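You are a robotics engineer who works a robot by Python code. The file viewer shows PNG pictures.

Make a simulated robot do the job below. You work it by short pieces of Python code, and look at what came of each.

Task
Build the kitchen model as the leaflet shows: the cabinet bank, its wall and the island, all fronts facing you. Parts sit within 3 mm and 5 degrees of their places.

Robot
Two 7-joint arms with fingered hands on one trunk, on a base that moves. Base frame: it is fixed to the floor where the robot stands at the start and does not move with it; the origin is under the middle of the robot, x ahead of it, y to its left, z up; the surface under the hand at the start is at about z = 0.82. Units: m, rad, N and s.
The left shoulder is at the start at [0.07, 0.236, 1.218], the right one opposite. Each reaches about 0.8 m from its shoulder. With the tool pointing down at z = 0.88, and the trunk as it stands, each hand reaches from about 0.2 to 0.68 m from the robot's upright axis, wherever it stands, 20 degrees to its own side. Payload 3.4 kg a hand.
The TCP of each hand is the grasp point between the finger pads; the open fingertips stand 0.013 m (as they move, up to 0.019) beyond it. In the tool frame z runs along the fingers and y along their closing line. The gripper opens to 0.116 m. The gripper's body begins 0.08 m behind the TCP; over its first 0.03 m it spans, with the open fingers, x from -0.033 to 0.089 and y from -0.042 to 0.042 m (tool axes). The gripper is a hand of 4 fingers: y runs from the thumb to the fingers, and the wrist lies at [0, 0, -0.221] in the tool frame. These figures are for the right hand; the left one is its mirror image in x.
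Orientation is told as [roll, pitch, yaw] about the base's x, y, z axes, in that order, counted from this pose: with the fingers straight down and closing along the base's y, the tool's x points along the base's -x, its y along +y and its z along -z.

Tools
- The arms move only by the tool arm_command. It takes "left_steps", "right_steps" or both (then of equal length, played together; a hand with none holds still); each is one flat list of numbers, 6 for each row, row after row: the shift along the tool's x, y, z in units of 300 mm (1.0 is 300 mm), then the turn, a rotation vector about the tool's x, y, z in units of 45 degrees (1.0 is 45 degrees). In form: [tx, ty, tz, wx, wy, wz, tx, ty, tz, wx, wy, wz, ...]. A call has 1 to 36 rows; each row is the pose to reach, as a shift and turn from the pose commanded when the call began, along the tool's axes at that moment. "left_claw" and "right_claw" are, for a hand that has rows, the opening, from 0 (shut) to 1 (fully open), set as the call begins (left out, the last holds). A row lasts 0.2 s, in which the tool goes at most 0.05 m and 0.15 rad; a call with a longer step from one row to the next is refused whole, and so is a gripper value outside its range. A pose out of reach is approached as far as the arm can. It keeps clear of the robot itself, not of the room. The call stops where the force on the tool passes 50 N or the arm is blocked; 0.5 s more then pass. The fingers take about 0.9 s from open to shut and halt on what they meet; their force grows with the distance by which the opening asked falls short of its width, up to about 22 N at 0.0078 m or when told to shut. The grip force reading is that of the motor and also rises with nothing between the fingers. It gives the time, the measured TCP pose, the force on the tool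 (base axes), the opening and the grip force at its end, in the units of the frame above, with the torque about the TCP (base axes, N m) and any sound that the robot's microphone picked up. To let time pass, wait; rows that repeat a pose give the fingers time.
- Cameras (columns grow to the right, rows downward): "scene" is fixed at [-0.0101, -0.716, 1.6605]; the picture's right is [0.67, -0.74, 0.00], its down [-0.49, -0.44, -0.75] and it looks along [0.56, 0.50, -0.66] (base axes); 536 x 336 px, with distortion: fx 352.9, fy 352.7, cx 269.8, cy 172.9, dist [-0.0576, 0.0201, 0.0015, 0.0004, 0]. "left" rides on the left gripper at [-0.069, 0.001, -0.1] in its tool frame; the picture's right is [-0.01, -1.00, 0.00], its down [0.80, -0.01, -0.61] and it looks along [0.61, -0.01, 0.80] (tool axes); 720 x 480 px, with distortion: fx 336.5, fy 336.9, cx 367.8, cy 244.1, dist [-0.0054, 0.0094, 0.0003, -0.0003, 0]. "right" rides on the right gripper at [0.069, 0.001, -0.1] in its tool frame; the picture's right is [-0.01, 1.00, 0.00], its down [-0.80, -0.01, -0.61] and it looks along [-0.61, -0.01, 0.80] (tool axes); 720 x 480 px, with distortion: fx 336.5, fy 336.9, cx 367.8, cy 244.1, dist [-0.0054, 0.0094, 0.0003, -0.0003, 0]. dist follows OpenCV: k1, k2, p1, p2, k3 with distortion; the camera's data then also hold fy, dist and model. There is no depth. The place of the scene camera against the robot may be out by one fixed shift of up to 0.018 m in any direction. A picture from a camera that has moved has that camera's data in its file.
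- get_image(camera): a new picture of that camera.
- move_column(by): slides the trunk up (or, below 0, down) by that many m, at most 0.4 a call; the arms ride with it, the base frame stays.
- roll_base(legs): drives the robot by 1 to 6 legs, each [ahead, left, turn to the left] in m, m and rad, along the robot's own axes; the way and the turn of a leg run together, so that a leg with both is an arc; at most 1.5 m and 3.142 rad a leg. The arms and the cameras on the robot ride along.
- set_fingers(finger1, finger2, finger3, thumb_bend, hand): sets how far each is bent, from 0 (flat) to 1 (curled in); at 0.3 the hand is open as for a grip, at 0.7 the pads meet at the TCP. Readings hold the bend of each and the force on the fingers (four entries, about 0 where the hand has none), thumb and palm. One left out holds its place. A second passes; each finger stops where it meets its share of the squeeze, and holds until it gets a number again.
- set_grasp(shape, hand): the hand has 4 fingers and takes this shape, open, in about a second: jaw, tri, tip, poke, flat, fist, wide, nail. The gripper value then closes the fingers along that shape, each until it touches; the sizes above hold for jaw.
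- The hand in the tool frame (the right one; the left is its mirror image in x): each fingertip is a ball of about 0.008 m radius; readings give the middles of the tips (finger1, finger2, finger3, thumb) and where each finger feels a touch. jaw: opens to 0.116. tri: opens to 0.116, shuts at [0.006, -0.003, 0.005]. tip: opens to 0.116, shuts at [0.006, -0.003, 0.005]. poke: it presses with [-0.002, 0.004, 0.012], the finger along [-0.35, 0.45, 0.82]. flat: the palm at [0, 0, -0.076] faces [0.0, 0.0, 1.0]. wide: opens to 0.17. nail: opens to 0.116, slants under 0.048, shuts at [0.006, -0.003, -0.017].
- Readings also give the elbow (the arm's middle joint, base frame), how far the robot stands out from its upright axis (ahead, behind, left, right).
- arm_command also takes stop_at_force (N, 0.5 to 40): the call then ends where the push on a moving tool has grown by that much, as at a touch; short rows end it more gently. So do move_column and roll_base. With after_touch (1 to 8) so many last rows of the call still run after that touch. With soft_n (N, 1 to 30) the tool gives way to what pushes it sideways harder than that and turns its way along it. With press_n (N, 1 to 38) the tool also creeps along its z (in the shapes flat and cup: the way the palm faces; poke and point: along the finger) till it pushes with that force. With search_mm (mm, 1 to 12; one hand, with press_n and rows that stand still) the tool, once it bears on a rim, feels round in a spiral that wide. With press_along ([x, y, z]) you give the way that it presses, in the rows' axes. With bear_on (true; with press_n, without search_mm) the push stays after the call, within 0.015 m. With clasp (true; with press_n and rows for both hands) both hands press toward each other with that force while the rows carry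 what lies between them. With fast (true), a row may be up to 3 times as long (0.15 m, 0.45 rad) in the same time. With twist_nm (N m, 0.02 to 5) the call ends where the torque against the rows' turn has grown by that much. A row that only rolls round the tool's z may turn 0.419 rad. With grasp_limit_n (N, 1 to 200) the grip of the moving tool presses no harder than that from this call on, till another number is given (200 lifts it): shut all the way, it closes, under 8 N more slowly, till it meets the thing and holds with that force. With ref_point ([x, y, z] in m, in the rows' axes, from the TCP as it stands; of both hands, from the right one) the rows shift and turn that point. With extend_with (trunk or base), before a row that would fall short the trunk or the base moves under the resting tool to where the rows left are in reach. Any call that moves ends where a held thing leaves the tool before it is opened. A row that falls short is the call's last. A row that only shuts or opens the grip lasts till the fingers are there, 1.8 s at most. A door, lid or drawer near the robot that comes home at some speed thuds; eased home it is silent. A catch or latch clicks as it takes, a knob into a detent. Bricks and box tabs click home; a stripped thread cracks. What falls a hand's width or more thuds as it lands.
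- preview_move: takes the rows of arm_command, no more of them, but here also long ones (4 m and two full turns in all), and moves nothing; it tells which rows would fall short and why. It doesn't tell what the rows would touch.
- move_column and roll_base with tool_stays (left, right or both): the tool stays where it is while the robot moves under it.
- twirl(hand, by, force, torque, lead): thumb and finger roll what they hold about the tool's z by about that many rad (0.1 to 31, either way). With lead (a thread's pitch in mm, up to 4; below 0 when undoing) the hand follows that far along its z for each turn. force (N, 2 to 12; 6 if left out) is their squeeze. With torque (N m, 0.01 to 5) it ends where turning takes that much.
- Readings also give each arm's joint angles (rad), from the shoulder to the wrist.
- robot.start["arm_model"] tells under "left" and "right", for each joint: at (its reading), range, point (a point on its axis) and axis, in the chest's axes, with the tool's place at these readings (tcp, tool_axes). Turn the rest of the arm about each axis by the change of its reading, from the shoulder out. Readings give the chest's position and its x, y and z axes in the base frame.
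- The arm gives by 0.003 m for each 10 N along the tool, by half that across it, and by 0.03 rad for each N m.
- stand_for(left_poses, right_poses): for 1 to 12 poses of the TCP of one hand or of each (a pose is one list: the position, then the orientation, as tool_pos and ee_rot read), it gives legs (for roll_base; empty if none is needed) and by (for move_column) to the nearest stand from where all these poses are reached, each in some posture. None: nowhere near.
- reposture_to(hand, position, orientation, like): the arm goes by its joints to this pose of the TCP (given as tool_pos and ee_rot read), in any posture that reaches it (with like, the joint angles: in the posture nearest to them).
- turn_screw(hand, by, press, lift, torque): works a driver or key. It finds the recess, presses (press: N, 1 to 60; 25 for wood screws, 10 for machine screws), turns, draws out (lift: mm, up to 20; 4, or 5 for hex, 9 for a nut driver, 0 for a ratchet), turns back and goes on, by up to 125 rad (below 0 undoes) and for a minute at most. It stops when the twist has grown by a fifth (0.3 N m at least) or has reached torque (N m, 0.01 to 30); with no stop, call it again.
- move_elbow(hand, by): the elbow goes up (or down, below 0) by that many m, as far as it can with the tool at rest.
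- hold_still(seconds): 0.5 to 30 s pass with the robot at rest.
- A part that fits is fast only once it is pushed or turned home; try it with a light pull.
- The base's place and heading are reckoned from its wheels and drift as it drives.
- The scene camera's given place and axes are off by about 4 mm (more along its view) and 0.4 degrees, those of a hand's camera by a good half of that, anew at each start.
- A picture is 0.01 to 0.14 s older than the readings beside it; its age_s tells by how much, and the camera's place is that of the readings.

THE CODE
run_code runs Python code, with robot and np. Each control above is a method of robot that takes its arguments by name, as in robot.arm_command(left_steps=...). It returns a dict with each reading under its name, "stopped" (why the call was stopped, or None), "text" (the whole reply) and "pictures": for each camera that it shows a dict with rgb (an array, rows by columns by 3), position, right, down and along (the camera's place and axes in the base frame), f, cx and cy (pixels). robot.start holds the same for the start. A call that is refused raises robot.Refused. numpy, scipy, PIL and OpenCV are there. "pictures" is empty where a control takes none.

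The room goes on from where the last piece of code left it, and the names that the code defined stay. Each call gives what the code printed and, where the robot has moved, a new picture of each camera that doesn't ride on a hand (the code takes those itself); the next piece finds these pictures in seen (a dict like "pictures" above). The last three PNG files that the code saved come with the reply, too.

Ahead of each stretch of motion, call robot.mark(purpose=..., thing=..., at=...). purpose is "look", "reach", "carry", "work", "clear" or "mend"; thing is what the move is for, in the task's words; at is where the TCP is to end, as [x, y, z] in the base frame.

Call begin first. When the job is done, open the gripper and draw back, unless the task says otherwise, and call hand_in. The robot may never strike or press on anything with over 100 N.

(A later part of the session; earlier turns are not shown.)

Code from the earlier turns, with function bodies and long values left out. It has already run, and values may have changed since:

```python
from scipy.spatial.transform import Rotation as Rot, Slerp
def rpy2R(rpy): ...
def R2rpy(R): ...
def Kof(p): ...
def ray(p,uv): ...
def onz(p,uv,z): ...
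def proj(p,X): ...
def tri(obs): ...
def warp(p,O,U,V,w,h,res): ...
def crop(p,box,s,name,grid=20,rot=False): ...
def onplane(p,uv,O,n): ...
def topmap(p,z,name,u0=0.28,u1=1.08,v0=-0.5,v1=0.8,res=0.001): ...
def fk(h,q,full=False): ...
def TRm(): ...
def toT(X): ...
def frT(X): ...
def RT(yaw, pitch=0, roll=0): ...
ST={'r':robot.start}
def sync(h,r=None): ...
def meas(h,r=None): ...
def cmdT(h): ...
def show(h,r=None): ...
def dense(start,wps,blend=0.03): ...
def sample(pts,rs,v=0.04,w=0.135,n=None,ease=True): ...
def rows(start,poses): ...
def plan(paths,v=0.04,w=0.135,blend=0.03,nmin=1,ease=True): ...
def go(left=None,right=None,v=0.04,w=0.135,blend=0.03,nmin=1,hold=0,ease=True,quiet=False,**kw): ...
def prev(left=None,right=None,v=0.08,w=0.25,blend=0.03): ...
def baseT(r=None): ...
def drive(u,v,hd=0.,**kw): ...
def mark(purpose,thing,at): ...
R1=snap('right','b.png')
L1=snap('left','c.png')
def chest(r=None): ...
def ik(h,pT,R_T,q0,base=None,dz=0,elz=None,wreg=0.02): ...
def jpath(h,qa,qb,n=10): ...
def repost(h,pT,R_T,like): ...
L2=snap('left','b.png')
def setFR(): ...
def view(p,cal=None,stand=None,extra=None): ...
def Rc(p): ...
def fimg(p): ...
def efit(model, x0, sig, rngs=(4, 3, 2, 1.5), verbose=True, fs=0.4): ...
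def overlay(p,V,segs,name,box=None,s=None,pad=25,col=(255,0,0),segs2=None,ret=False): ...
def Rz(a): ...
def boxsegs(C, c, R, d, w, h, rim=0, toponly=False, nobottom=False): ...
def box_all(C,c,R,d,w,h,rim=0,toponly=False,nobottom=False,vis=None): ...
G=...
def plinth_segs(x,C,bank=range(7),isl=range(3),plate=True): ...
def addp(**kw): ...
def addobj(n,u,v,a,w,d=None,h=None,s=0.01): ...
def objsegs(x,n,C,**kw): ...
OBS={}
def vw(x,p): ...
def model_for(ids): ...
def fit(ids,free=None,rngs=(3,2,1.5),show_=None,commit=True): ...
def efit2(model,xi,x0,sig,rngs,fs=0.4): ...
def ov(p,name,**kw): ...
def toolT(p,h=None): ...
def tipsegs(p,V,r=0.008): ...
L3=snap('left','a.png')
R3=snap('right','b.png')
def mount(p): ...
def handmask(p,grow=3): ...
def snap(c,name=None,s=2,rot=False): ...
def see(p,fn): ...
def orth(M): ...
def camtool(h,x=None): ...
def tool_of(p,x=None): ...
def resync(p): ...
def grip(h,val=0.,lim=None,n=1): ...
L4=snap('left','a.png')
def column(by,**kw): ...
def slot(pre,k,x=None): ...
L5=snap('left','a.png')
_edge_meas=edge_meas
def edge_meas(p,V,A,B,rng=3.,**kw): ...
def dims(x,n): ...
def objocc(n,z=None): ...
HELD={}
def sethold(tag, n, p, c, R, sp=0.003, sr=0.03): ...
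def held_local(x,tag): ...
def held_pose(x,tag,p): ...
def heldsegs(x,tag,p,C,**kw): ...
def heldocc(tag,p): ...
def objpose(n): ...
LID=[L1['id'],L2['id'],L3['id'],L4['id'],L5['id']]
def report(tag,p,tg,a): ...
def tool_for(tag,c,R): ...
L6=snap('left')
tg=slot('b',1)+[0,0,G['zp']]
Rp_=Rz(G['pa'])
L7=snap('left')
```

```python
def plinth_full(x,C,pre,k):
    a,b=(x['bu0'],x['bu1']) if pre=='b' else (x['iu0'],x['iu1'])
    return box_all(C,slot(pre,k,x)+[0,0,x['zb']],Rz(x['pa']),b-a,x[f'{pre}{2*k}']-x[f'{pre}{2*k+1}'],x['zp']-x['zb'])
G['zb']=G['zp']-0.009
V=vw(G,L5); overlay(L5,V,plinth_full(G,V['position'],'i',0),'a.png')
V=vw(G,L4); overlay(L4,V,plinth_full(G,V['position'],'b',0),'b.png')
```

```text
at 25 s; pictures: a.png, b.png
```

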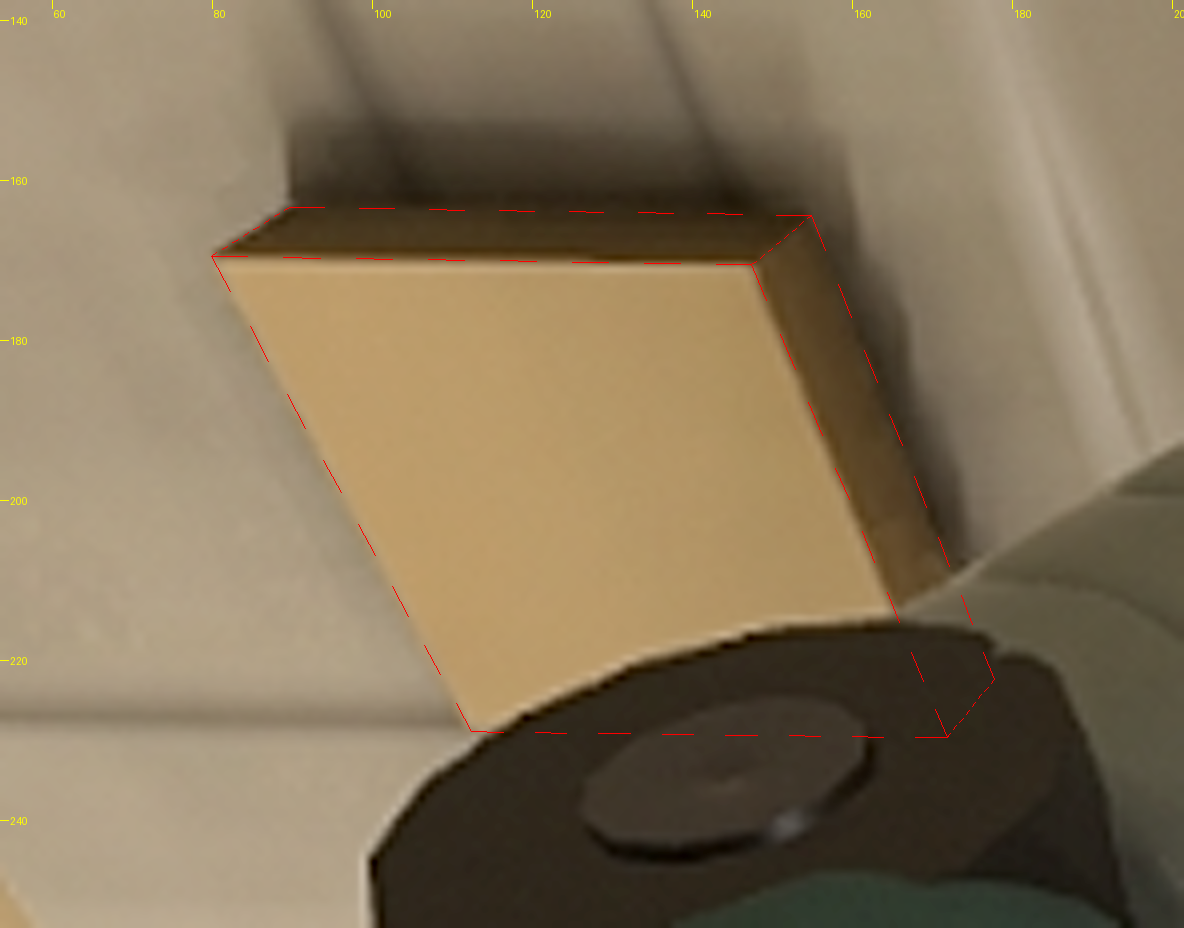

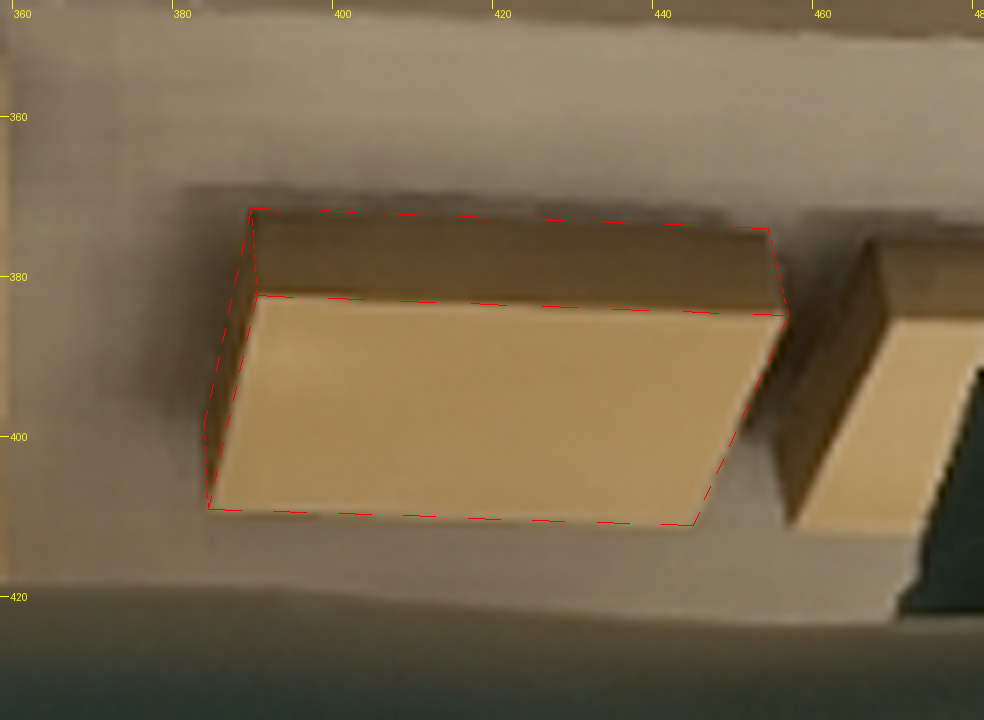

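```python
PLACED={}
def setplaced(n,pre,k):
    s=slot(pre,k); m=n+'P'
    addp(**{m+'_u':(s[0],0.001),m+'_v':(s[1],0.001),m+'_a':(G['pa'],0.02)}); PLACED[n]=(pre,k)
def placedsegs(x,n,C,**kw):
    d,w,h=dims(x,n); m=n+'P'
    return box_all(C,[x[m+'_u'],x[m+'_v'],x['zp']-0.009],Rz(x[m+'_a']),d,w,h,x['rim'] if n+'_h' not in x else 0,**kw)
def placedocc(n):
    d,w,h=dims(G,n); m=n+'P'; return (np.array([G[m+'_u'],G[m+'_v'],G['zp']-0.009+h/2]),Rz(G[m+'_a']),np.array([d,w,h])/2)
setplaced('blue1','b',1)
p0,Rq=cmdT('left')
mark('clear','blue cabinet',p0+[0,0,0.05])
grip('left',0.66)
r=robot.set_grasp(shape='tri',hand='right'); ST['r']=r
print(r['right_fingertips'],r['right_opening'],r['right_bend'])
ovn=np.array([G['oven_u'],G['oven_v'],0.95]); Ro=RT(np.degrees(G['oven_a'])+90)
LP=[(p0+[0,0,0.05],Rq),([0.61,0.36,0.985],RT(10)),(ovn,Ro)]
RP=[([0.44,-0.266,0.955],RT(-25))]
prev(left=LP,right=RP)
R4=snap('right','a.png')
```

```text
left T [0.5814 0.2264 0.8993] rpy [-0.3 -0.1 88.5] F [ 0.2 -0.3 -0.8] Tq [-0.    0.03  0.  ] open 0.0753 gf 0.1 q [1.155, 0.614, -1.852, 2.007, -2.129, 1.272, 1.503] stop None
tips [[-0.0191, 0.0462, 0.0046], [0.0192, 0.0453, 0.005], [0.0191, -0.0456, 0.0045], [-0.0191, -0.0457, 0.0041]] ff [0.0, 0.1, 0.0, 0.0, 0.1, 0.1]
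[[0.019, 0.0655, 0.0054], [-0.0189, 0.0656, 0.0049], [-0.0186, -0.0665, 0.0051], [0.0192, -0.0659, 0.005]] 0.1158 [0.3, 0.3, 0.3, 0.3]
13 rows: every row is in reach
left fingertips at the last pose, as now bent (base frame): [[0.828, 0.191, 0.944], [0.83, 0.229, 0.944], [0.739, 0.236, 0.944], [0.736, 0.198, 0.944]]
right fingertips at the last pose, as now bent (base frame): [[0.347, -0.35, 0.951], [0.373, -0.378, 0.951], [0.277, -0.468, 0.951], [0.251, -0.441, 0.951]]
pic 11 right
at 27 s; pictures: scene, a.png
```

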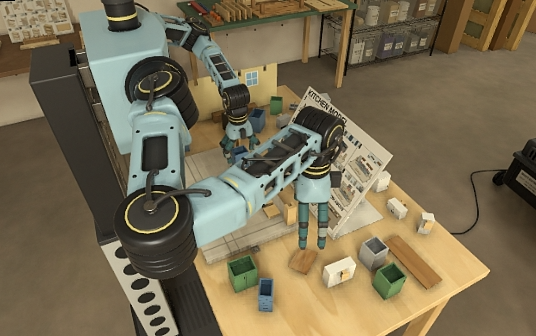

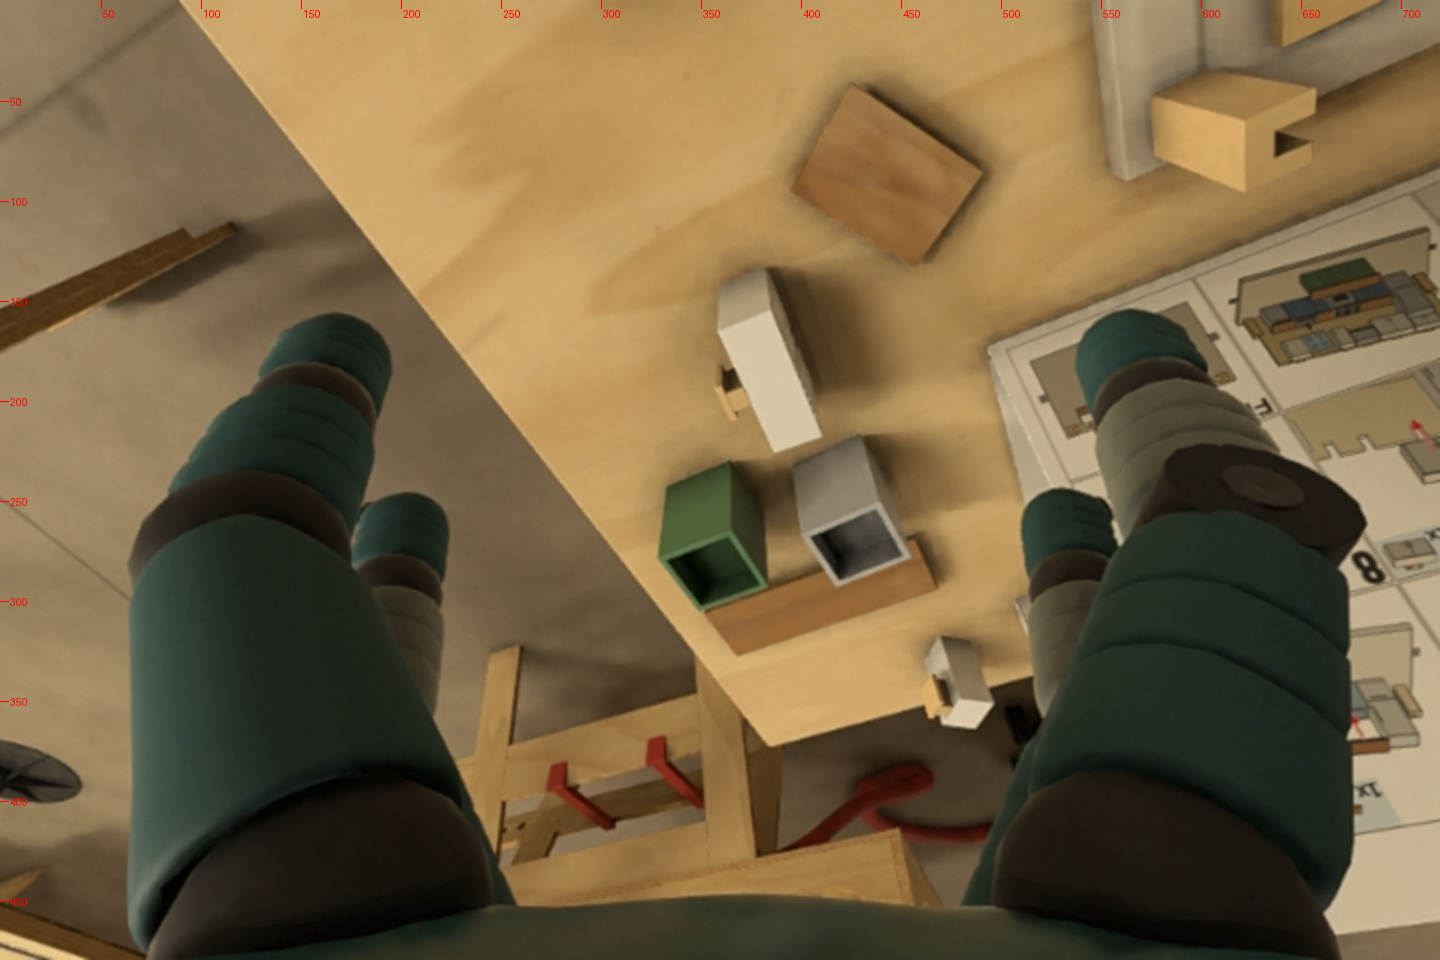

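```python
mark('reach','blue drawer unit',[0.44,-0.266,0.88])
go(left=LP,right=RP,right_claw=0.66,blend=0.025)
print(ST['r']['right_fingertips'],ST['r']['right_bend'])
R5=snap('right','a.png'); L8=snap('left','b.png')
```

```text
NOTE ["left joints allow a turn about the tool's z of: [0.698, -5.061]", "right joints allow a turn about the tool's z of: [4.014, -2.269]"]
left T [0.6498 0.4858 0.948 ] rpy [ -0.1  -0.1 -72.9] F [-1.  -0.3  0. ] Tq [ 0.04 -0.    0.  ] open 0.0754 gf 0.1 q [1.515, 1.309, -2.018, 1.934, -1.777, 1.108, -2.166] stop None
right T [ 0.44   -0.2655  0.9567] rpy [  0.1  -0.1 -25.1] F [-0.7 -0.6  0.7] Tq [ 0.03 -0.01 -0.02] open 0.0773 gf 0.0 q [1.548, 2.25, -2.215, 2.445, 1.038, -1.152, -0.826] stop None
[[0.0192, 0.0461, 0.0048], [-0.0198, 0.0459, 0.0054], [-0.019, -0.0461, 0.0036], [0.0197, -0.0466, 0.0046]] [0.44, 0.44, 0.44, 0.43]
pic 12 right
pic 13 left
at 33 s; pictures: scene, a.png, b.png
```

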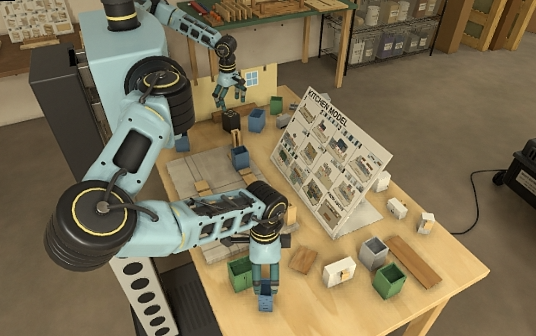

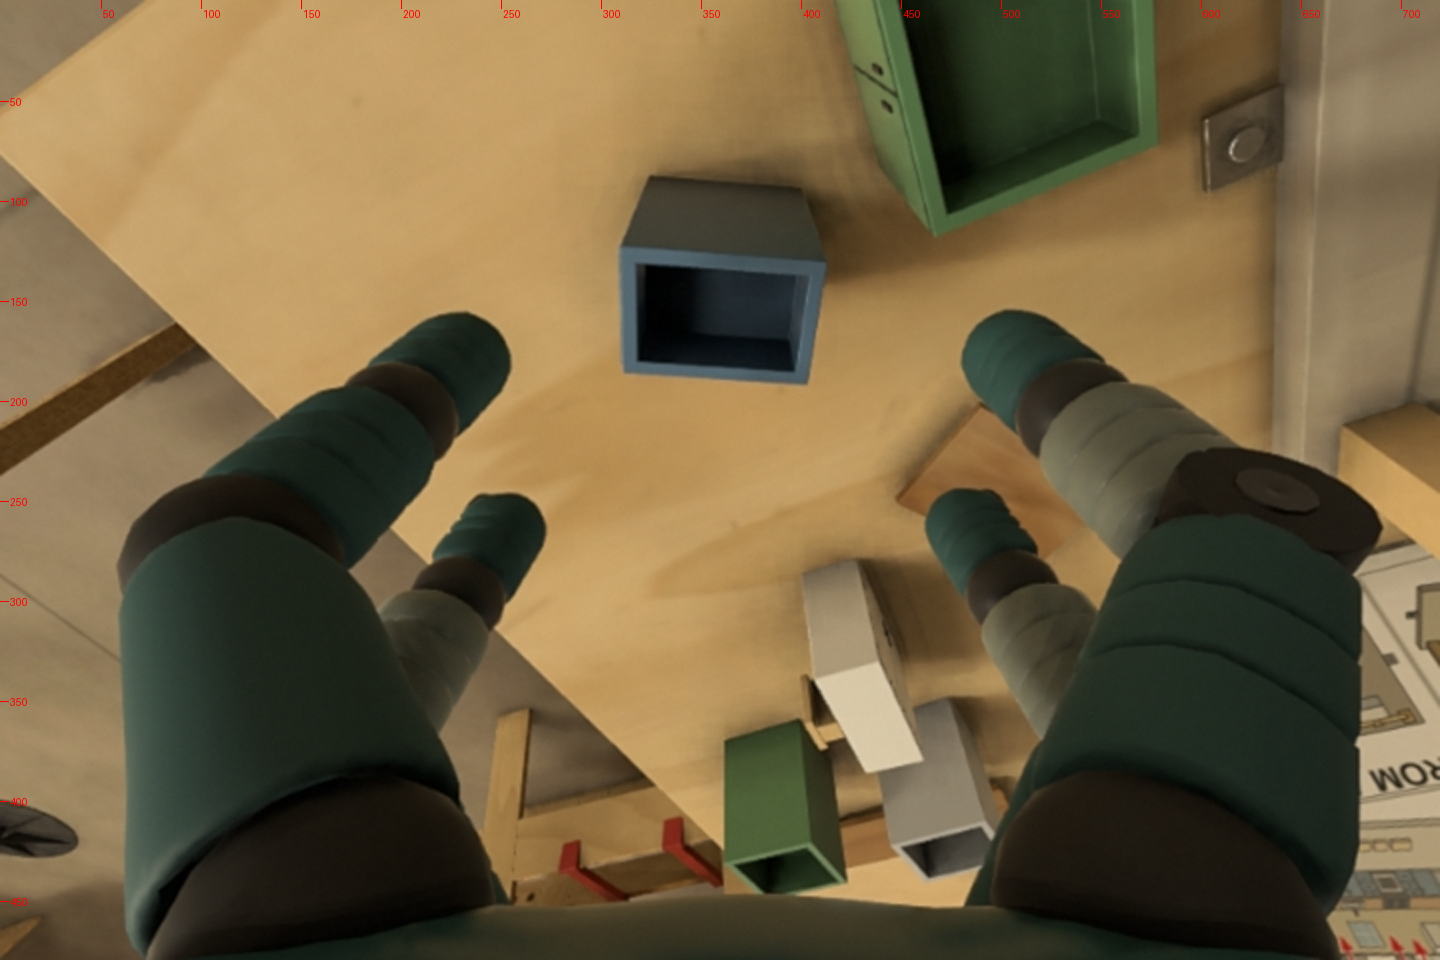

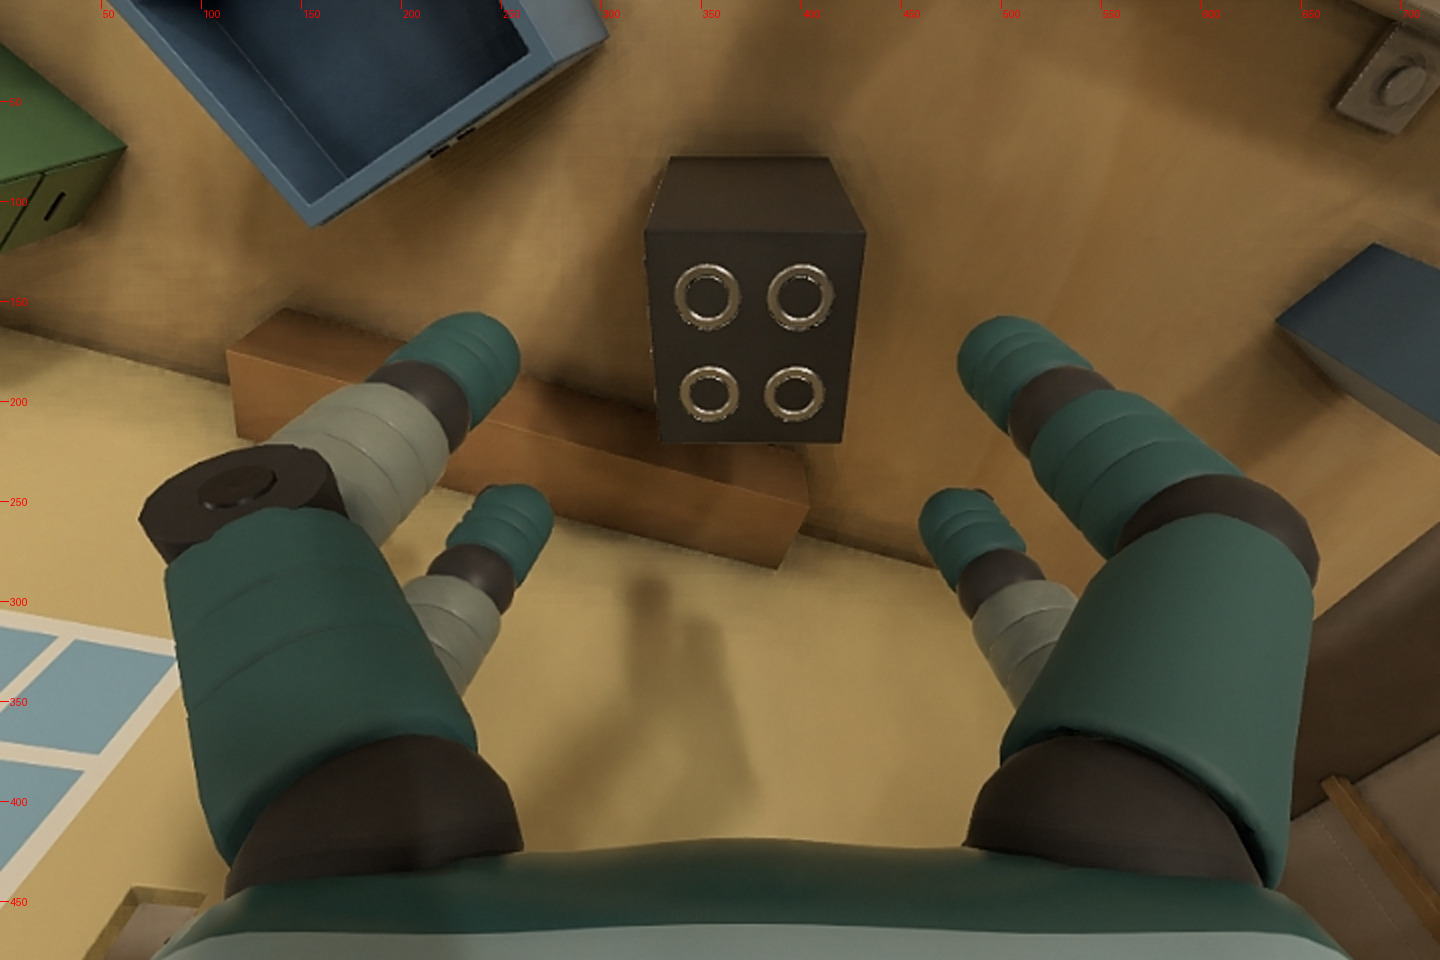

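```python
V3=vw(G,L3); V1=vw(G,L1)
crop(L3,(310,275,380,390),8,'a.png',grid=10)
print(tri([(V3,(326,359.5)),(V1,(240.5,155))]))
print('L post',onz(V3,[[326,359.5],[360.5,361],[358,382],[325.7,380.5],[340,368],[340.3,375]],0.905))
print('R post',onz(V1,[[597.5,159],[619,159.5],[609.5,174],[607,166.5],[595,166]],0.905))
VR=vw(G,R1); print('R post (right cam)',onz(VR,[[403,50],[436.5,50],[437,36],[420,36],[420.5,19.5],[440,19.5],[440,2.5],[405,2]],0.905))
VR=vw(G,R4); print('R post (right cam)',onz(VR,[[622.5,60],[622,95],[657.5,43.5],[657,57],[637,66],[637,78.5],[656,70]],0.905))
VR=vw(G,R5); print('drawer',onz(VR,[[310,122.5],[413,130.5],[404,192],[311.5,186]],0.8893))
print('green2',onz(VR,[[467,118.5],[579,72]],0.8893))
VR=vw(G,R4); print('dish',onz(VR,[[402,267],[439,249],[455.5,277],[418,293]],0.8893),'green1',onz(VR,[[329.5,280],[366,264],[385,291],[350,305]],0.8893))
print('top small',onz(VR,[[426,42],[491.5,86],[458,132.5],[395.5,94.5]],0.828), onz(V1,[[632,153.5],[675,132],[683,176],[641,195]],0.828))
crop(R1,(370,0,500,70),8,'b.png',grid=10)
```

```text
(array([0.6252, 0.3581, 0.9043]), [array([ 0.6, -0.3]), array([-0.4,  0.2])])
L post [[0.6259 0.3584 0.905 ]
 [0.6261 0.3342 0.905 ]
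 [0.5988 0.3343 0.905 ]
 [0.5988 0.3585 0.905 ]
 [0.6162 0.3483 0.905 ]
 [0.6071 0.3479 0.905 ]]
R post [[ 0.6251 -0.0591  0.905 ]
 [ 0.6247 -0.0844  0.905 ]
 [ 0.6063 -0.0816  0.905 ]
 [ 0.6159 -0.0743  0.905 ]
 [ 0.6164 -0.0599  0.905 ]]
R post (right cam) [[ 0.6279 -0.0867  0.905 ]
 [ 0.6281 -0.0613  0.905 ]
 [ 0.6191 -0.062   0.905 ]
 [ 0.619  -0.0746  0.905 ]
 [ 0.6088 -0.0751  0.905 ]
 [ 0.6089 -0.061   0.905 ]
 [ 0.5989 -0.0622  0.905 ]
 [ 0.5984 -0.0869  0.905 ]]
R post (right cam) [[ 0.6018 -0.0848  0.905 ]
 [ 0.6291 -0.0855  0.905 ]
 [ 0.6013 -0.0617  0.905 ]
 [ 0.611  -0.0616  0.905 ]
 [ 0.6111 -0.0749  0.905 ]
 [ 0.6209 -0.0748  0.905 ]
 [ 0.6206 -0.0619  0.905 ]]
drawer [[ 0.4141 -0.2841  0.8893]
 [ 0.4397 -0.2397  0.8893]
 [ 0.47   -0.2567  0.8893]
 [ 0.4443 -0.3016  0.8893]]
green2 [[ 0.4457 -0.2137  0.8893]
 [ 0.4474 -0.1626  0.8893]]
dish [[ 0.7356 -0.3187  0.8893]
 [ 0.7287 -0.27    0.8893]
 [ 0.7793 -0.2657  0.8893]
 [ 0.7853 -0.317   0.8893]] green1 [[ 0.7163 -0.4075  0.8893]
 [ 0.7125 -0.3555  0.8893]
 [ 0.7636 -0.3535  0.8893]
 [ 0.7672 -0.4055  0.8893]]
top small [[ 0.5383 -0.2083  0.828 ]
 [ 0.603  -0.1619  0.828 ]
 [ 0.6339 -0.2058  0.828 ]
 [ 0.5684 -0.2521  0.828 ]] [[ 0.6008 -0.1592  0.828 ]
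 [ 0.631  -0.2013  0.828 ]
 [ 0.5673 -0.2492  0.828 ]
 [ 0.5357 -0.2048  0.828 ]]
at 33 s; pictures: a.png, b.png
```

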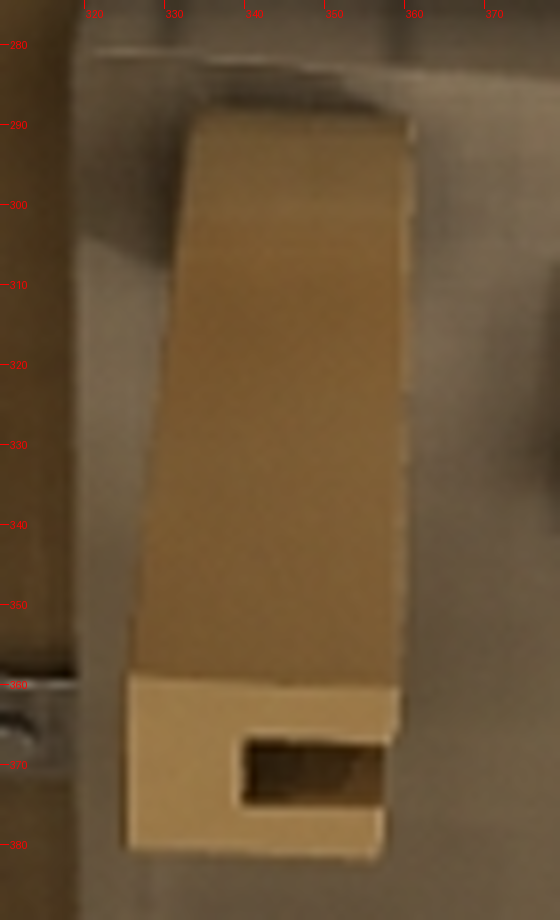

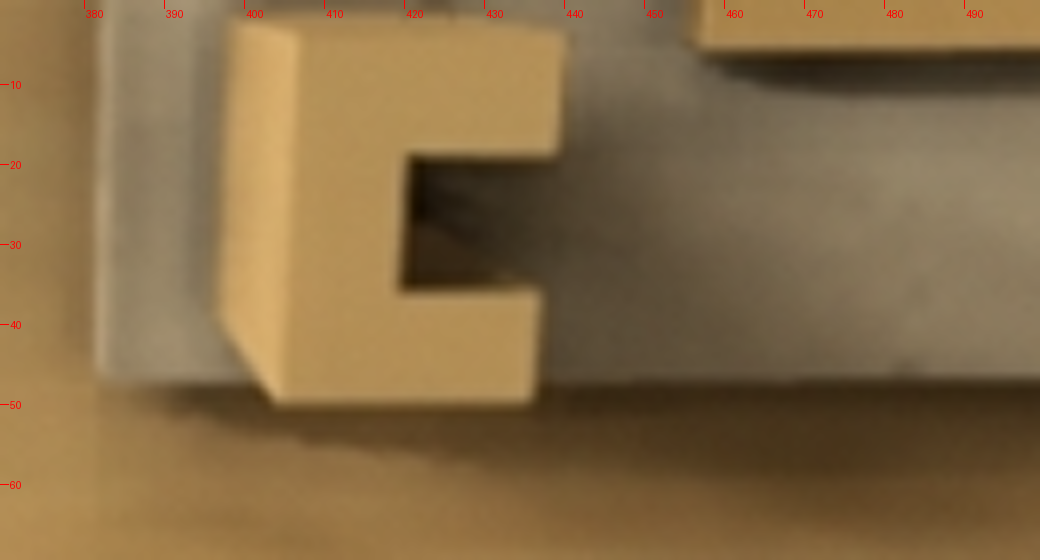

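```python
addp(po_u=(0.118,0.003),po_l=(0.208,0.003),po_r=(-0.2135,0.003),po_z=(0.905,0.003),po_s=(0.0095,0.001),po_d=(0.028,0.002),po_b=(0.011,0.002),po_f=(0.0135,0.002))
def postsegs(x,C,side):
    R=Rz(x['pa']); O=np.array([x['pu'],x['pv'],0]); sg=1 if side=='l' else -1; v0=x['po_'+side]; u=x['po_u']; d=x['po_d']/2; s=x['po_s']/2; b=v0+sg*x['po_b']; f=v0-sg*x['po_f']
    q=[(u-d,f),(u-d,b),(u+d,b),(u+d,f),(u+s,f),(u+s,v0),(u-s,v0),(u-s,f)]
    q=[O+R@[a,c,x['po_z']] for a,c in q]
    S=[(q[i],q[(i+1)%8]) for i in range(8)]
    h=x['po_z']-x['zp']+0.009
    return S+box_all(C,O+R@[u,(b+f)/2,x['zp']-0.009],R,2*d,abs(b-f),h,nobottom=True)[4:]
addobj('drawR',0.442,-0.2705,60.3,0.0335)
addobj('green2',0.414,-0.188,88,0.064)
addobj('dish',0.757,-0.293,5.5,0.050)
addobj('green1',0.740,-0.3805,3.3,0.052)
addobj('tops',0.585,-0.206,126.5,0.079,d=0.053,h=0.010)
for p in (R1,R3,R4,R5): handmask(p)
rp=lambda x,C,ns:sum([objsegs(x,n,C,toponly=(n=='tops')) for n in ns],[])
see(R1,lambda x,C:plinth_segs(x,C,[3,4,5,6],[])+postsegs(x,C,'r')+rp(x,C,['tops','green1','dish']))
see(R3,lambda x,C:rp(x,C,['tops','green1','dish']))
see(R4,lambda x,C:plinth_segs(x,C,[6],[])+postsegs(x,C,'r')+rp(x,C,['tops','green1','dish']))
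see(R5,lambda x,C:rp(x,C,['drawR','green2','green1']))
R1['occ']=lambda:[objocc('green1')]
OBS[L1['id']]=(L1,lambda x,C:plinth_segs(x,C)+rp(x,C,['blue1','blue2','oven','tops','drawR'])+postsegs(x,C,'l')+postsegs(x,C,'r'))
OBS[L2['id']]=(L2,lambda x,C:plinth_segs(x,C,[0,1,5,6],[0])+rp(x,C,['blue1','blue2','oven'])+postsegs(x,C,'l'))
OBS[L3['id']]=(L3,lambda x,C:plinth_segs(x,C,[0,1,2,5,6],[])+rp(x,C,['blue1','blue2'])+postsegs(x,C,'l'))
see(L8,lambda x,C:rp(x,C,['blue2','oven']))
RID=[R1['id'],R3['id'],R4['id'],R5['id']]
fit(RID,free=['drawR','green','dish','tops','po_','Rc'],rngs=(7,5,3))
fit([L8['id']],free=[f"e{L8['id']}_"],rngs=(6,4))
LID.append(L8['id'])
fit(LID+RID,rngs=(4,3,2,1.5))
for i in LID+RID: print(i,[round(float(G[f"e{i}_{k}"]),4) for k in range(6)])
ov(R5,'a.png'); ov(R4,'b.png'); ov(R1,'c.png')
```

```text
n 2044 med px 0.3 Rc0=-0.0033(0.4) Rc1=-0.0030(0.3) Rc2=0.0030(0.2) Rc3=-0.0020(0.7) Rc4=-0.0083(0.7) Rc5=-0.0037(0.8) po_u=0.1178(0.2) po_r=-0.2160(0.4) po_z=0.9053(0.3) po_s=0.0101(0.2) po_d=0.0279(0.1) po_b=0.0106(0.2) po_f=0.0129(0.2) drawR_u=0.4387(0.3) drawR_v=-0.2710(0.4) drawR_a=59.95deg(0.18) drawR_w=0.0338(0.1) green2_u=0.4113(1.5) green2_v=-0.1891(0.3) green2_a=87.94deg(0.17) green2_w=0.0637(3.0) dish_u=0.7526(0.3) dish_v=-0.2919(0.5) dish_a=4.04deg(0.21) dish_w=0.0502(0.1) green1_u=0.7334(0.4) green1_v=-0.3782(0.5) green1_a=1.34deg(0.19) green1_w=0.0501(0.2) tops_u=0.5829(0.3) tops_v=-0.2068(0.4) tops_a=125.49deg(0.18) tops_w=0.0801(0.1) tops_d=0.0550(0.2) tops_h=0.0094(0.3)
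n 322 med px 0.29 
n 6416 med px 0.14 pa=-0.09deg(0.07) zt=0.8192(1.2) zp=0.8463(1.2) bu0=0.0658(0.4) bu1=0.1065(0.4) iu0=-0.0921(0.6) iu1=-0.0514(0.5) b0=0.1703(0.4) b1=0.1195(0.4) b2=0.1094(0.4) b3=0.0740(0.5) b4=0.0644(0.5) b5=0.0395(0.5) b6=0.0297(0.5) b7=-0.0186(0.5) b8=-0.0284(0.4) b9=-0.0535(0.4) b10=-0.0635(0.4) b11=-0.1244(0.5) b12=-0.1344(0.5) b13=-0.1814(0.6) i0=0.0718(0.4) i1=0.0277(0.6) i2=0.0183(0.6) i3=-0.0121(0.6) i4=-0.0219(0.6) i5=-0.0768(0.6) Lc0=-0.0005(0.3) Lc1=-0.0013(0.7) Lc2=-0.0033(0.9) Lc3=0.0032(0.7) Lc4=-0.0013(1.0) Lc5=0.0006(1.1) Rc0=-0.0001(0.8) Rc1=-0.0029(0.9) Rc2=0.0029(1.0) Rc3=-0.0027(1.0) Rc4=-0.0069(1.3) Rc5=-0.0014(1.3) D=0.0496(0.1) H=0.0717(0.1) rim=0.0038(0.0) blue1_u=0.7662(0.3) blue1_v=0.3412(0.3) blue1_a=-85.73deg(0.14) blue1_w=0.0436(0.1) blue2_u=0.7457(0.4) blue2_v=0.4493(0.4) blue2_a=-44.51deg(0.10) blue2_w=0.0695(0.1) oven_u=0.6473(0.4) oven_v=0.4865(0.4) oven_a=-162.55deg(0.15) oven_w=0.0561(0.2) oven_h=0.0772(0.2) h1_p0=-0.0033(0.3) h1_r0=-0.0003(1.6) h1_p1=0.0019(0.3) h1_r1=0.0043(1.0) h1_p2=0.0612(1.1) h1_r2=-0.0224(2.4) po_u=0.1172(0.4) po_l=0.2087(0.4) po_r=-0.2141(0.6) po_z=0.9072(1.1) po_s=0.0100(0.2) po_d=0.0277(0.1) po_b=0.0106(0.1) po_f=0.0130(0.2) drawR_u=0.4385(0.8) drawR_v=-0.2682(0.8) drawR_a=60.15deg(0.17) drawR_w=0.0335(0.1) green2_u=0.4109(1.7) green2_v=-0.1874(0.7) green2_a=87.73deg(0.18) green2_w=0.0639(3.0) dish_u=0.7521(0.8) dish_v=-0.2886(0.8) dish_a=4.30deg(0.20) dish_w=0.0499(0.2) green1_u=0.7331(0.9) green1_v=-0.3745(0.9) green1_a=1.46deg(0.17) green1_w=0.0498(0.2) tops_u=0.5834(0.7) tops_v=-0.2044(0.7) tops_a=125.62deg(0.16) tops_w=0.0789(0.2) tops_d=0.0539(0.1) tops_h=0.0113(0.3)
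2 [0.0003, 0.0002, -0.0007, -0.0005, -0.0003, -0.0004]
4 [0.0002, 0.0005, 0.0008, 0.0009, -0.0004, 0.0006]
5 [0.0003, -0.0003, 0.0005, 0.0007, -0.0004, 0.0005]
7 [0.0001, -0.0001, -0.0003, -0.0016, 0.0003, -0.0001]
8 [-0.0002, 0.0, -0.0003, -0.0, 0.0004, -0.0001]
9 [-0.0001, -0.0008, -0.0001, -0.0005, -0.0003, 0.0002]
13 [-0.0008, 0.0004, -0.0002, 0.0013, 0.0006, -0.0007]
1 [-0.0005, -0.0002, 0.0003, -0.0, -0.0006, 0.0002]
6 [0.0005, 0.0006, 0.0003, 0.0007, 0.0002, -0.0011]
11 [0.0004, -0.0003, -0.0001, -0.0001, -0.0013, 0.0006]
12 [-0.0004, -0.0004, -0.0003, -0.0008, 0.001, 0.0001]
at 33 s; pictures: a.png, b.png, c.png
```

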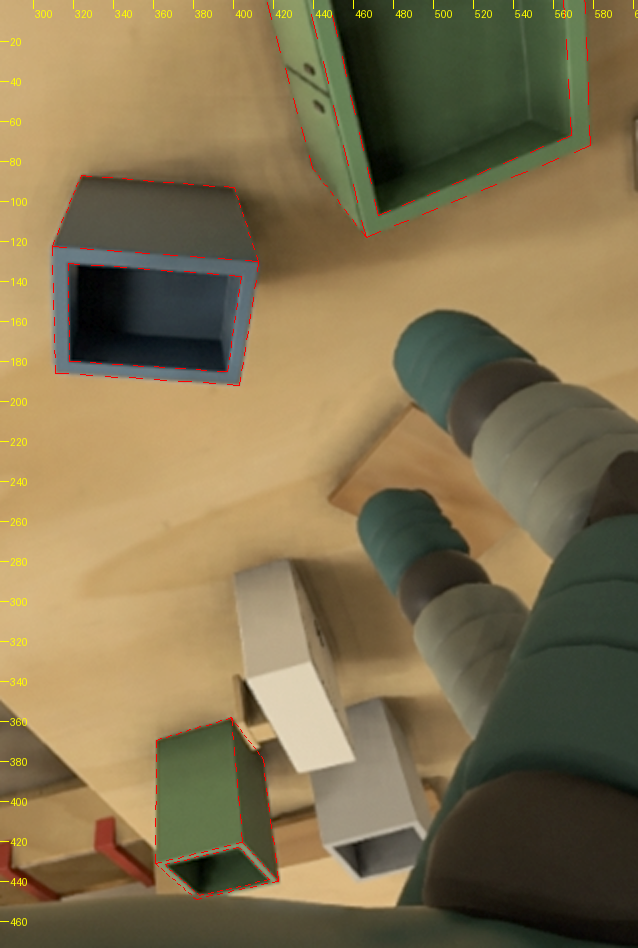

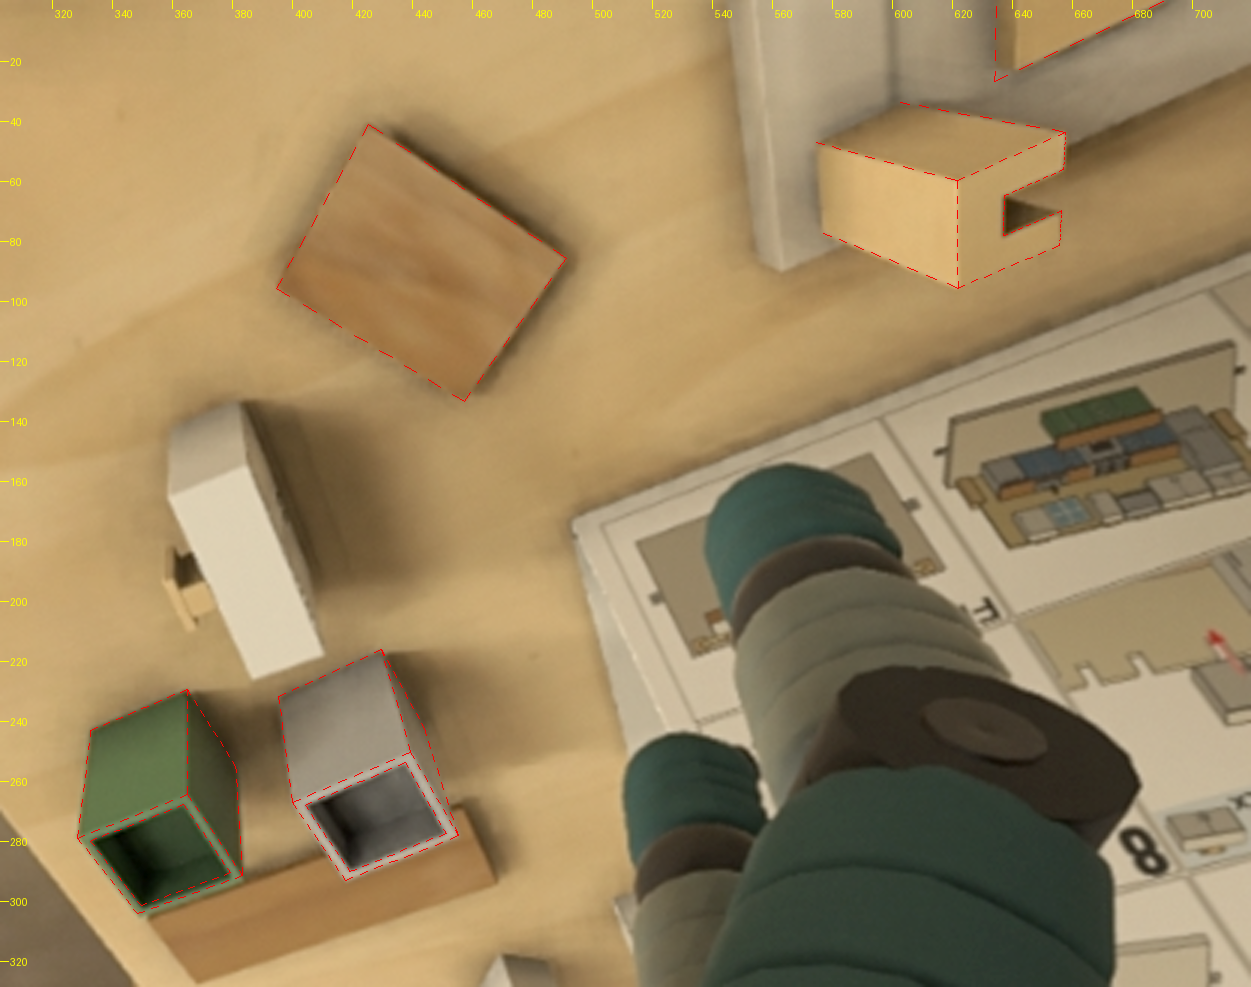

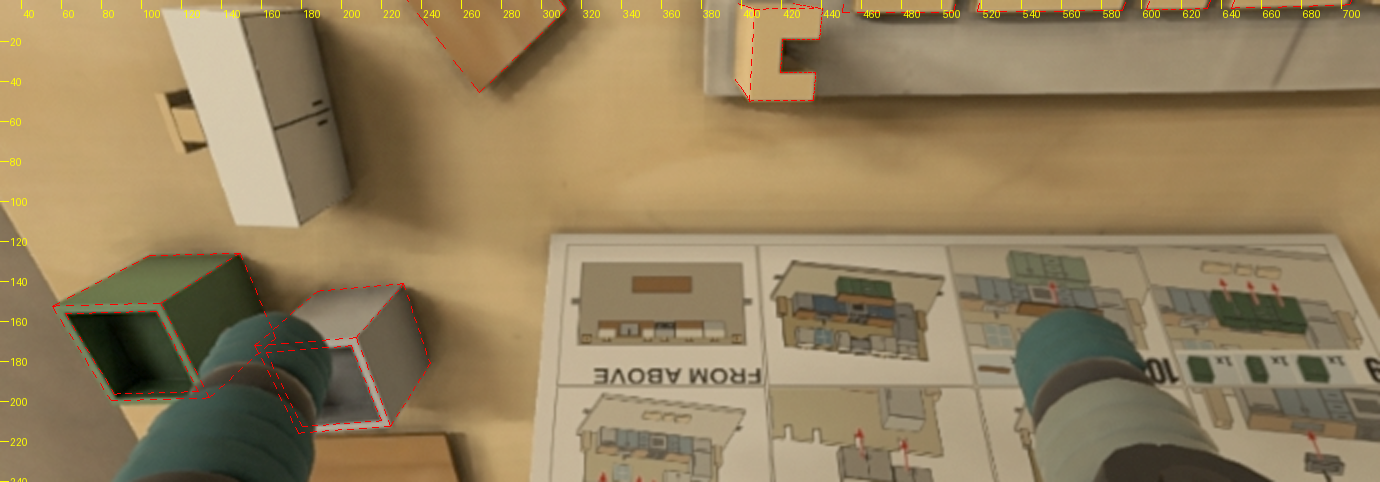

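```python
G['b13']=-0.1750; G['green1_a']=np.radians(91.5); G['green1_w']=0.0525; G['green1_v']=-0.3735; G['dish_a']=np.radians(184.3); G['dish_w']=0.049
fit(LID+RID,rngs=(2,1.5))
def grasp_pose(n,yaw,pitch,below,z=None,off=(0,0)):
    d,w,h=dims(G,n); c,R=objpose(n); Rt=RT(yaw,pitch)
    return c+R@[off[0],off[1],h-below]-Rt@[0,0,0.004],Rt
gp,gR=grasp_pose('drawR',np.degrees(G['drawR_a'])-90,30,0.018)
prev(right=[(gp+[0,0,0.045],gR),(gp,gR)])
r=robot.set_grasp(shape='jaw',hand='right'); ST['r']=r
resync(R5)
go(right=[(gp+[0,0,0.045],gR)],right_claw=0.54)
R6=snap('right','b.png')
see(R6,lambda x,C:rp(x,C,['drawR','green2']))
fit([R6['id']],free=[f"e{R6['id']}_"],rngs=(7,4,3))
RID.append(R6['id']); fit(LID+RID,rngs=(2,1.5)); ov(R6,'a.png')
```

```text
n 6248 med px 0.13 pa=-0.07deg(0.08) zt=0.8198(1.2) zp=0.8469(1.2) bu0=0.0658(0.4) bu1=0.1065(0.4) iu0=-0.0921(0.6) iu1=-0.0514(0.5) b0=0.1702(0.4) b1=0.1194(0.4) b2=0.1093(0.4) b3=0.0739(0.5) b4=0.0643(0.5) b5=0.0394(0.5) b6=0.0296(0.5) b7=-0.0186(0.5) b8=-0.0285(0.4) b9=-0.0537(0.4) b10=-0.0637(0.4) b11=-0.1247(0.5) b12=-0.1347(0.5) b13=-0.1756(0.5) i0=0.0716(0.4) i1=0.0276(0.6) i2=0.0182(0.6) i3=-0.0122(0.6) i4=-0.0219(0.6) i5=-0.0768(0.6) Lc0=-0.0005(0.3) Lc1=-0.0009(0.7) Lc2=-0.0037(0.9) Lc3=0.0033(0.7) Lc4=-0.0014(1.0) Lc5=0.0009(1.1) Rc0=0.0001(0.8) Rc1=-0.0020(0.9) Rc2=0.0023(1.0) Rc3=-0.0035(1.0) Rc4=-0.0076(1.3) Rc5=-0.0009(1.3) D=0.0496(0.1) H=0.0718(0.1) rim=0.0038(0.0) blue1_u=0.7662(0.3) blue1_v=0.3411(0.3) blue1_a=-85.71deg(0.14) blue1_w=0.0436(0.1) blue2_u=0.7456(0.4) blue2_v=0.4492(0.4) blue2_a=-44.48deg(0.10) blue2_w=0.0695(0.1) oven_u=0.6473(0.4) oven_v=0.4863(0.4) oven_a=-162.52deg(0.15) oven_w=0.0560(0.2) oven_h=0.0773(0.2) h1_p0=-0.0031(0.3) h1_r0=0.0045(1.3) h1_p1=0.0015(0.3) h1_r1=0.0050(1.1) h1_p2=0.0608(1.1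) h1_r2=-0.0265(2.6) po_u=0.1173(0.4) po_l=0.2086(0.4) po_r=-0.2137(0.6) po_z=0.9079(1.1) po_s=0.0101(0.2) po_d=0.0277(0.1) po_b=0.0106(0.1) po_f=0.0130(0.2) drawR_u=0.4388(0.8) drawR_v=-0.2680(0.8) drawR_a=60.20deg(0.17) drawR_w=0.0335(0.1) green2_u=0.4110(1.7) green2_v=-0.1872(0.7) green2_a=87.77deg(0.19) green2_w=0.0640(3.0) dish_u=0.7524(0.8) dish_v=-0.2882(0.8) dish_a=184.35deg(0.20) dish_w=0.0498(0.2) green1_u=0.7347(0.9) green1_v=-0.3743(0.9) green1_a=90.99deg(0.18) green1_w=0.0522(0.3) tops_u=0.5835(0.7) tops_v=-0.2040(0.6) tops_a=125.67deg(0.16) tops_w=0.0789(0.2) tops_d=0.0539(0.1) tops_h=0.0115(0.3)
4 rows: every row is in reach
right fingertips at the last pose, as now bent (base frame): [[0.336, -0.369, 0.883], [0.356, -0.394, 0.864], [0.284, -0.452, 0.865], [0.264, -0.426, 0.883]]
tool by camera [ 0.4398 -0.2659  0.957 ] [ -0.02  -0.14 -25.2 ]
NOTE ["right joints allow a turn about the tool's z of: [3.84, -2.094]"]
right T [ 0.4404 -0.2687  0.922 ] rpy [  0.1  30.  -29.5] F [-0.1  0.4  0. ] Tq [-0.04  0.01  0.  ] open 0.0618 gf 0.1 q [1.457, 1.71, -2.196, 1.937, 1.676, -1.276, -0.923] stop None
pic 14 right
n 468 med px 0.29 
n 6370 med px 0.13 pa=-0.07deg(0.07) zt=0.8208(0.9) zp=0.8479(0.9) bu0=0.0658(0.4) bu1=0.1065(0.3) iu0=-0.0921(0.5) iu1=-0.0514(0.5) b0=0.1702(0.4) b1=0.1194(0.3) b2=0.1093(0.4) b3=0.0739(0.5) b4=0.0643(0.5) b5=0.0395(0.5) b6=0.0296(0.5) b7=-0.0186(0.5) b8=-0.0285(0.4) b9=-0.0537(0.4) b10=-0.0637(0.4) b11=-0.1246(0.5) b12=-0.1346(0.5) b13=-0.1755(0.5) i0=0.0716(0.4) i1=0.0276(0.6) i2=0.0182(0.6) i3=-0.0121(0.6) i4=-0.0219(0.6) i5=-0.0768(0.6) Lc0=-0.0005(0.3) Lc1=-0.0003(0.6) Lc2=-0.0046(0.7) Lc3=0.0032(0.7) Lc4=-0.0013(0.9) Lc5=0.0009(1.0) Rc0=0.0001(0.8) Rc1=-0.0014(0.8) Rc2=0.0017(0.8) Rc3=-0.0039(0.9) Rc4=-0.0081(1.1) Rc5=-0.0011(1.2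) D=0.0496(0.1) H=0.0718(0.1) rim=0.0039(0.0) blue1_u=0.7662(0.3) blue1_v=0.3412(0.3) blue1_a=-85.75deg(0.14) blue1_w=0.0437(0.1) blue2_u=0.7456(0.4) blue2_v=0.4493(0.4) blue2_a=-44.47deg(0.09) blue2_w=0.0696(0.1) oven_u=0.6473(0.4) oven_v=0.4864(0.4) oven_a=-162.54deg(0.15) oven_w=0.0561(0.2) oven_h=0.0773(0.2) h1_p0=-0.0028(0.4) h1_r0=0.0015(2.5) h1_p1=0.0016(0.3) h1_r1=0.0103(4.5) h1_p2=0.0608(1.0) h1_r2=-0.0300(3.9) po_u=0.1173(0.3) po_l=0.2086(0.4) po_r=-0.2137(0.6) po_z=0.9090(0.9) po_s=0.0100(0.2) po_d=0.0277(0.1) po_b=0.0106(0.1) po_f=0.0130(0.2) drawR_u=0.4388(0.7) drawR_v=-0.2679(0.7) drawR_a=60.18deg(0.13) drawR_w=0.0335(0.1) green2_u=0.4114(0.7) green2_v=-0.1871(0.7) green2_a=87.74deg(0.13) green2_w=0.0634(0.1) dish_u=0.7523(0.7) dish_v=-0.2880(0.8) dish_a=184.36deg(0.19) dish_w=0.0498(0.2) green1_u=0.7345(0.8) green1_v=-0.3741(0.8) green1_a=91.01deg(0.16) green1_w=0.0521(0.2) tops_u=0.5835(0.6) tops_v=-0.2039(0.6) tops_a=125.67deg(0.15) tops_w=0.0789(0.2) tops_d=0.0539(0.1) tops_h=0.0115(0.3)
at 35 s; pictures: scene, b.png, a.png
```

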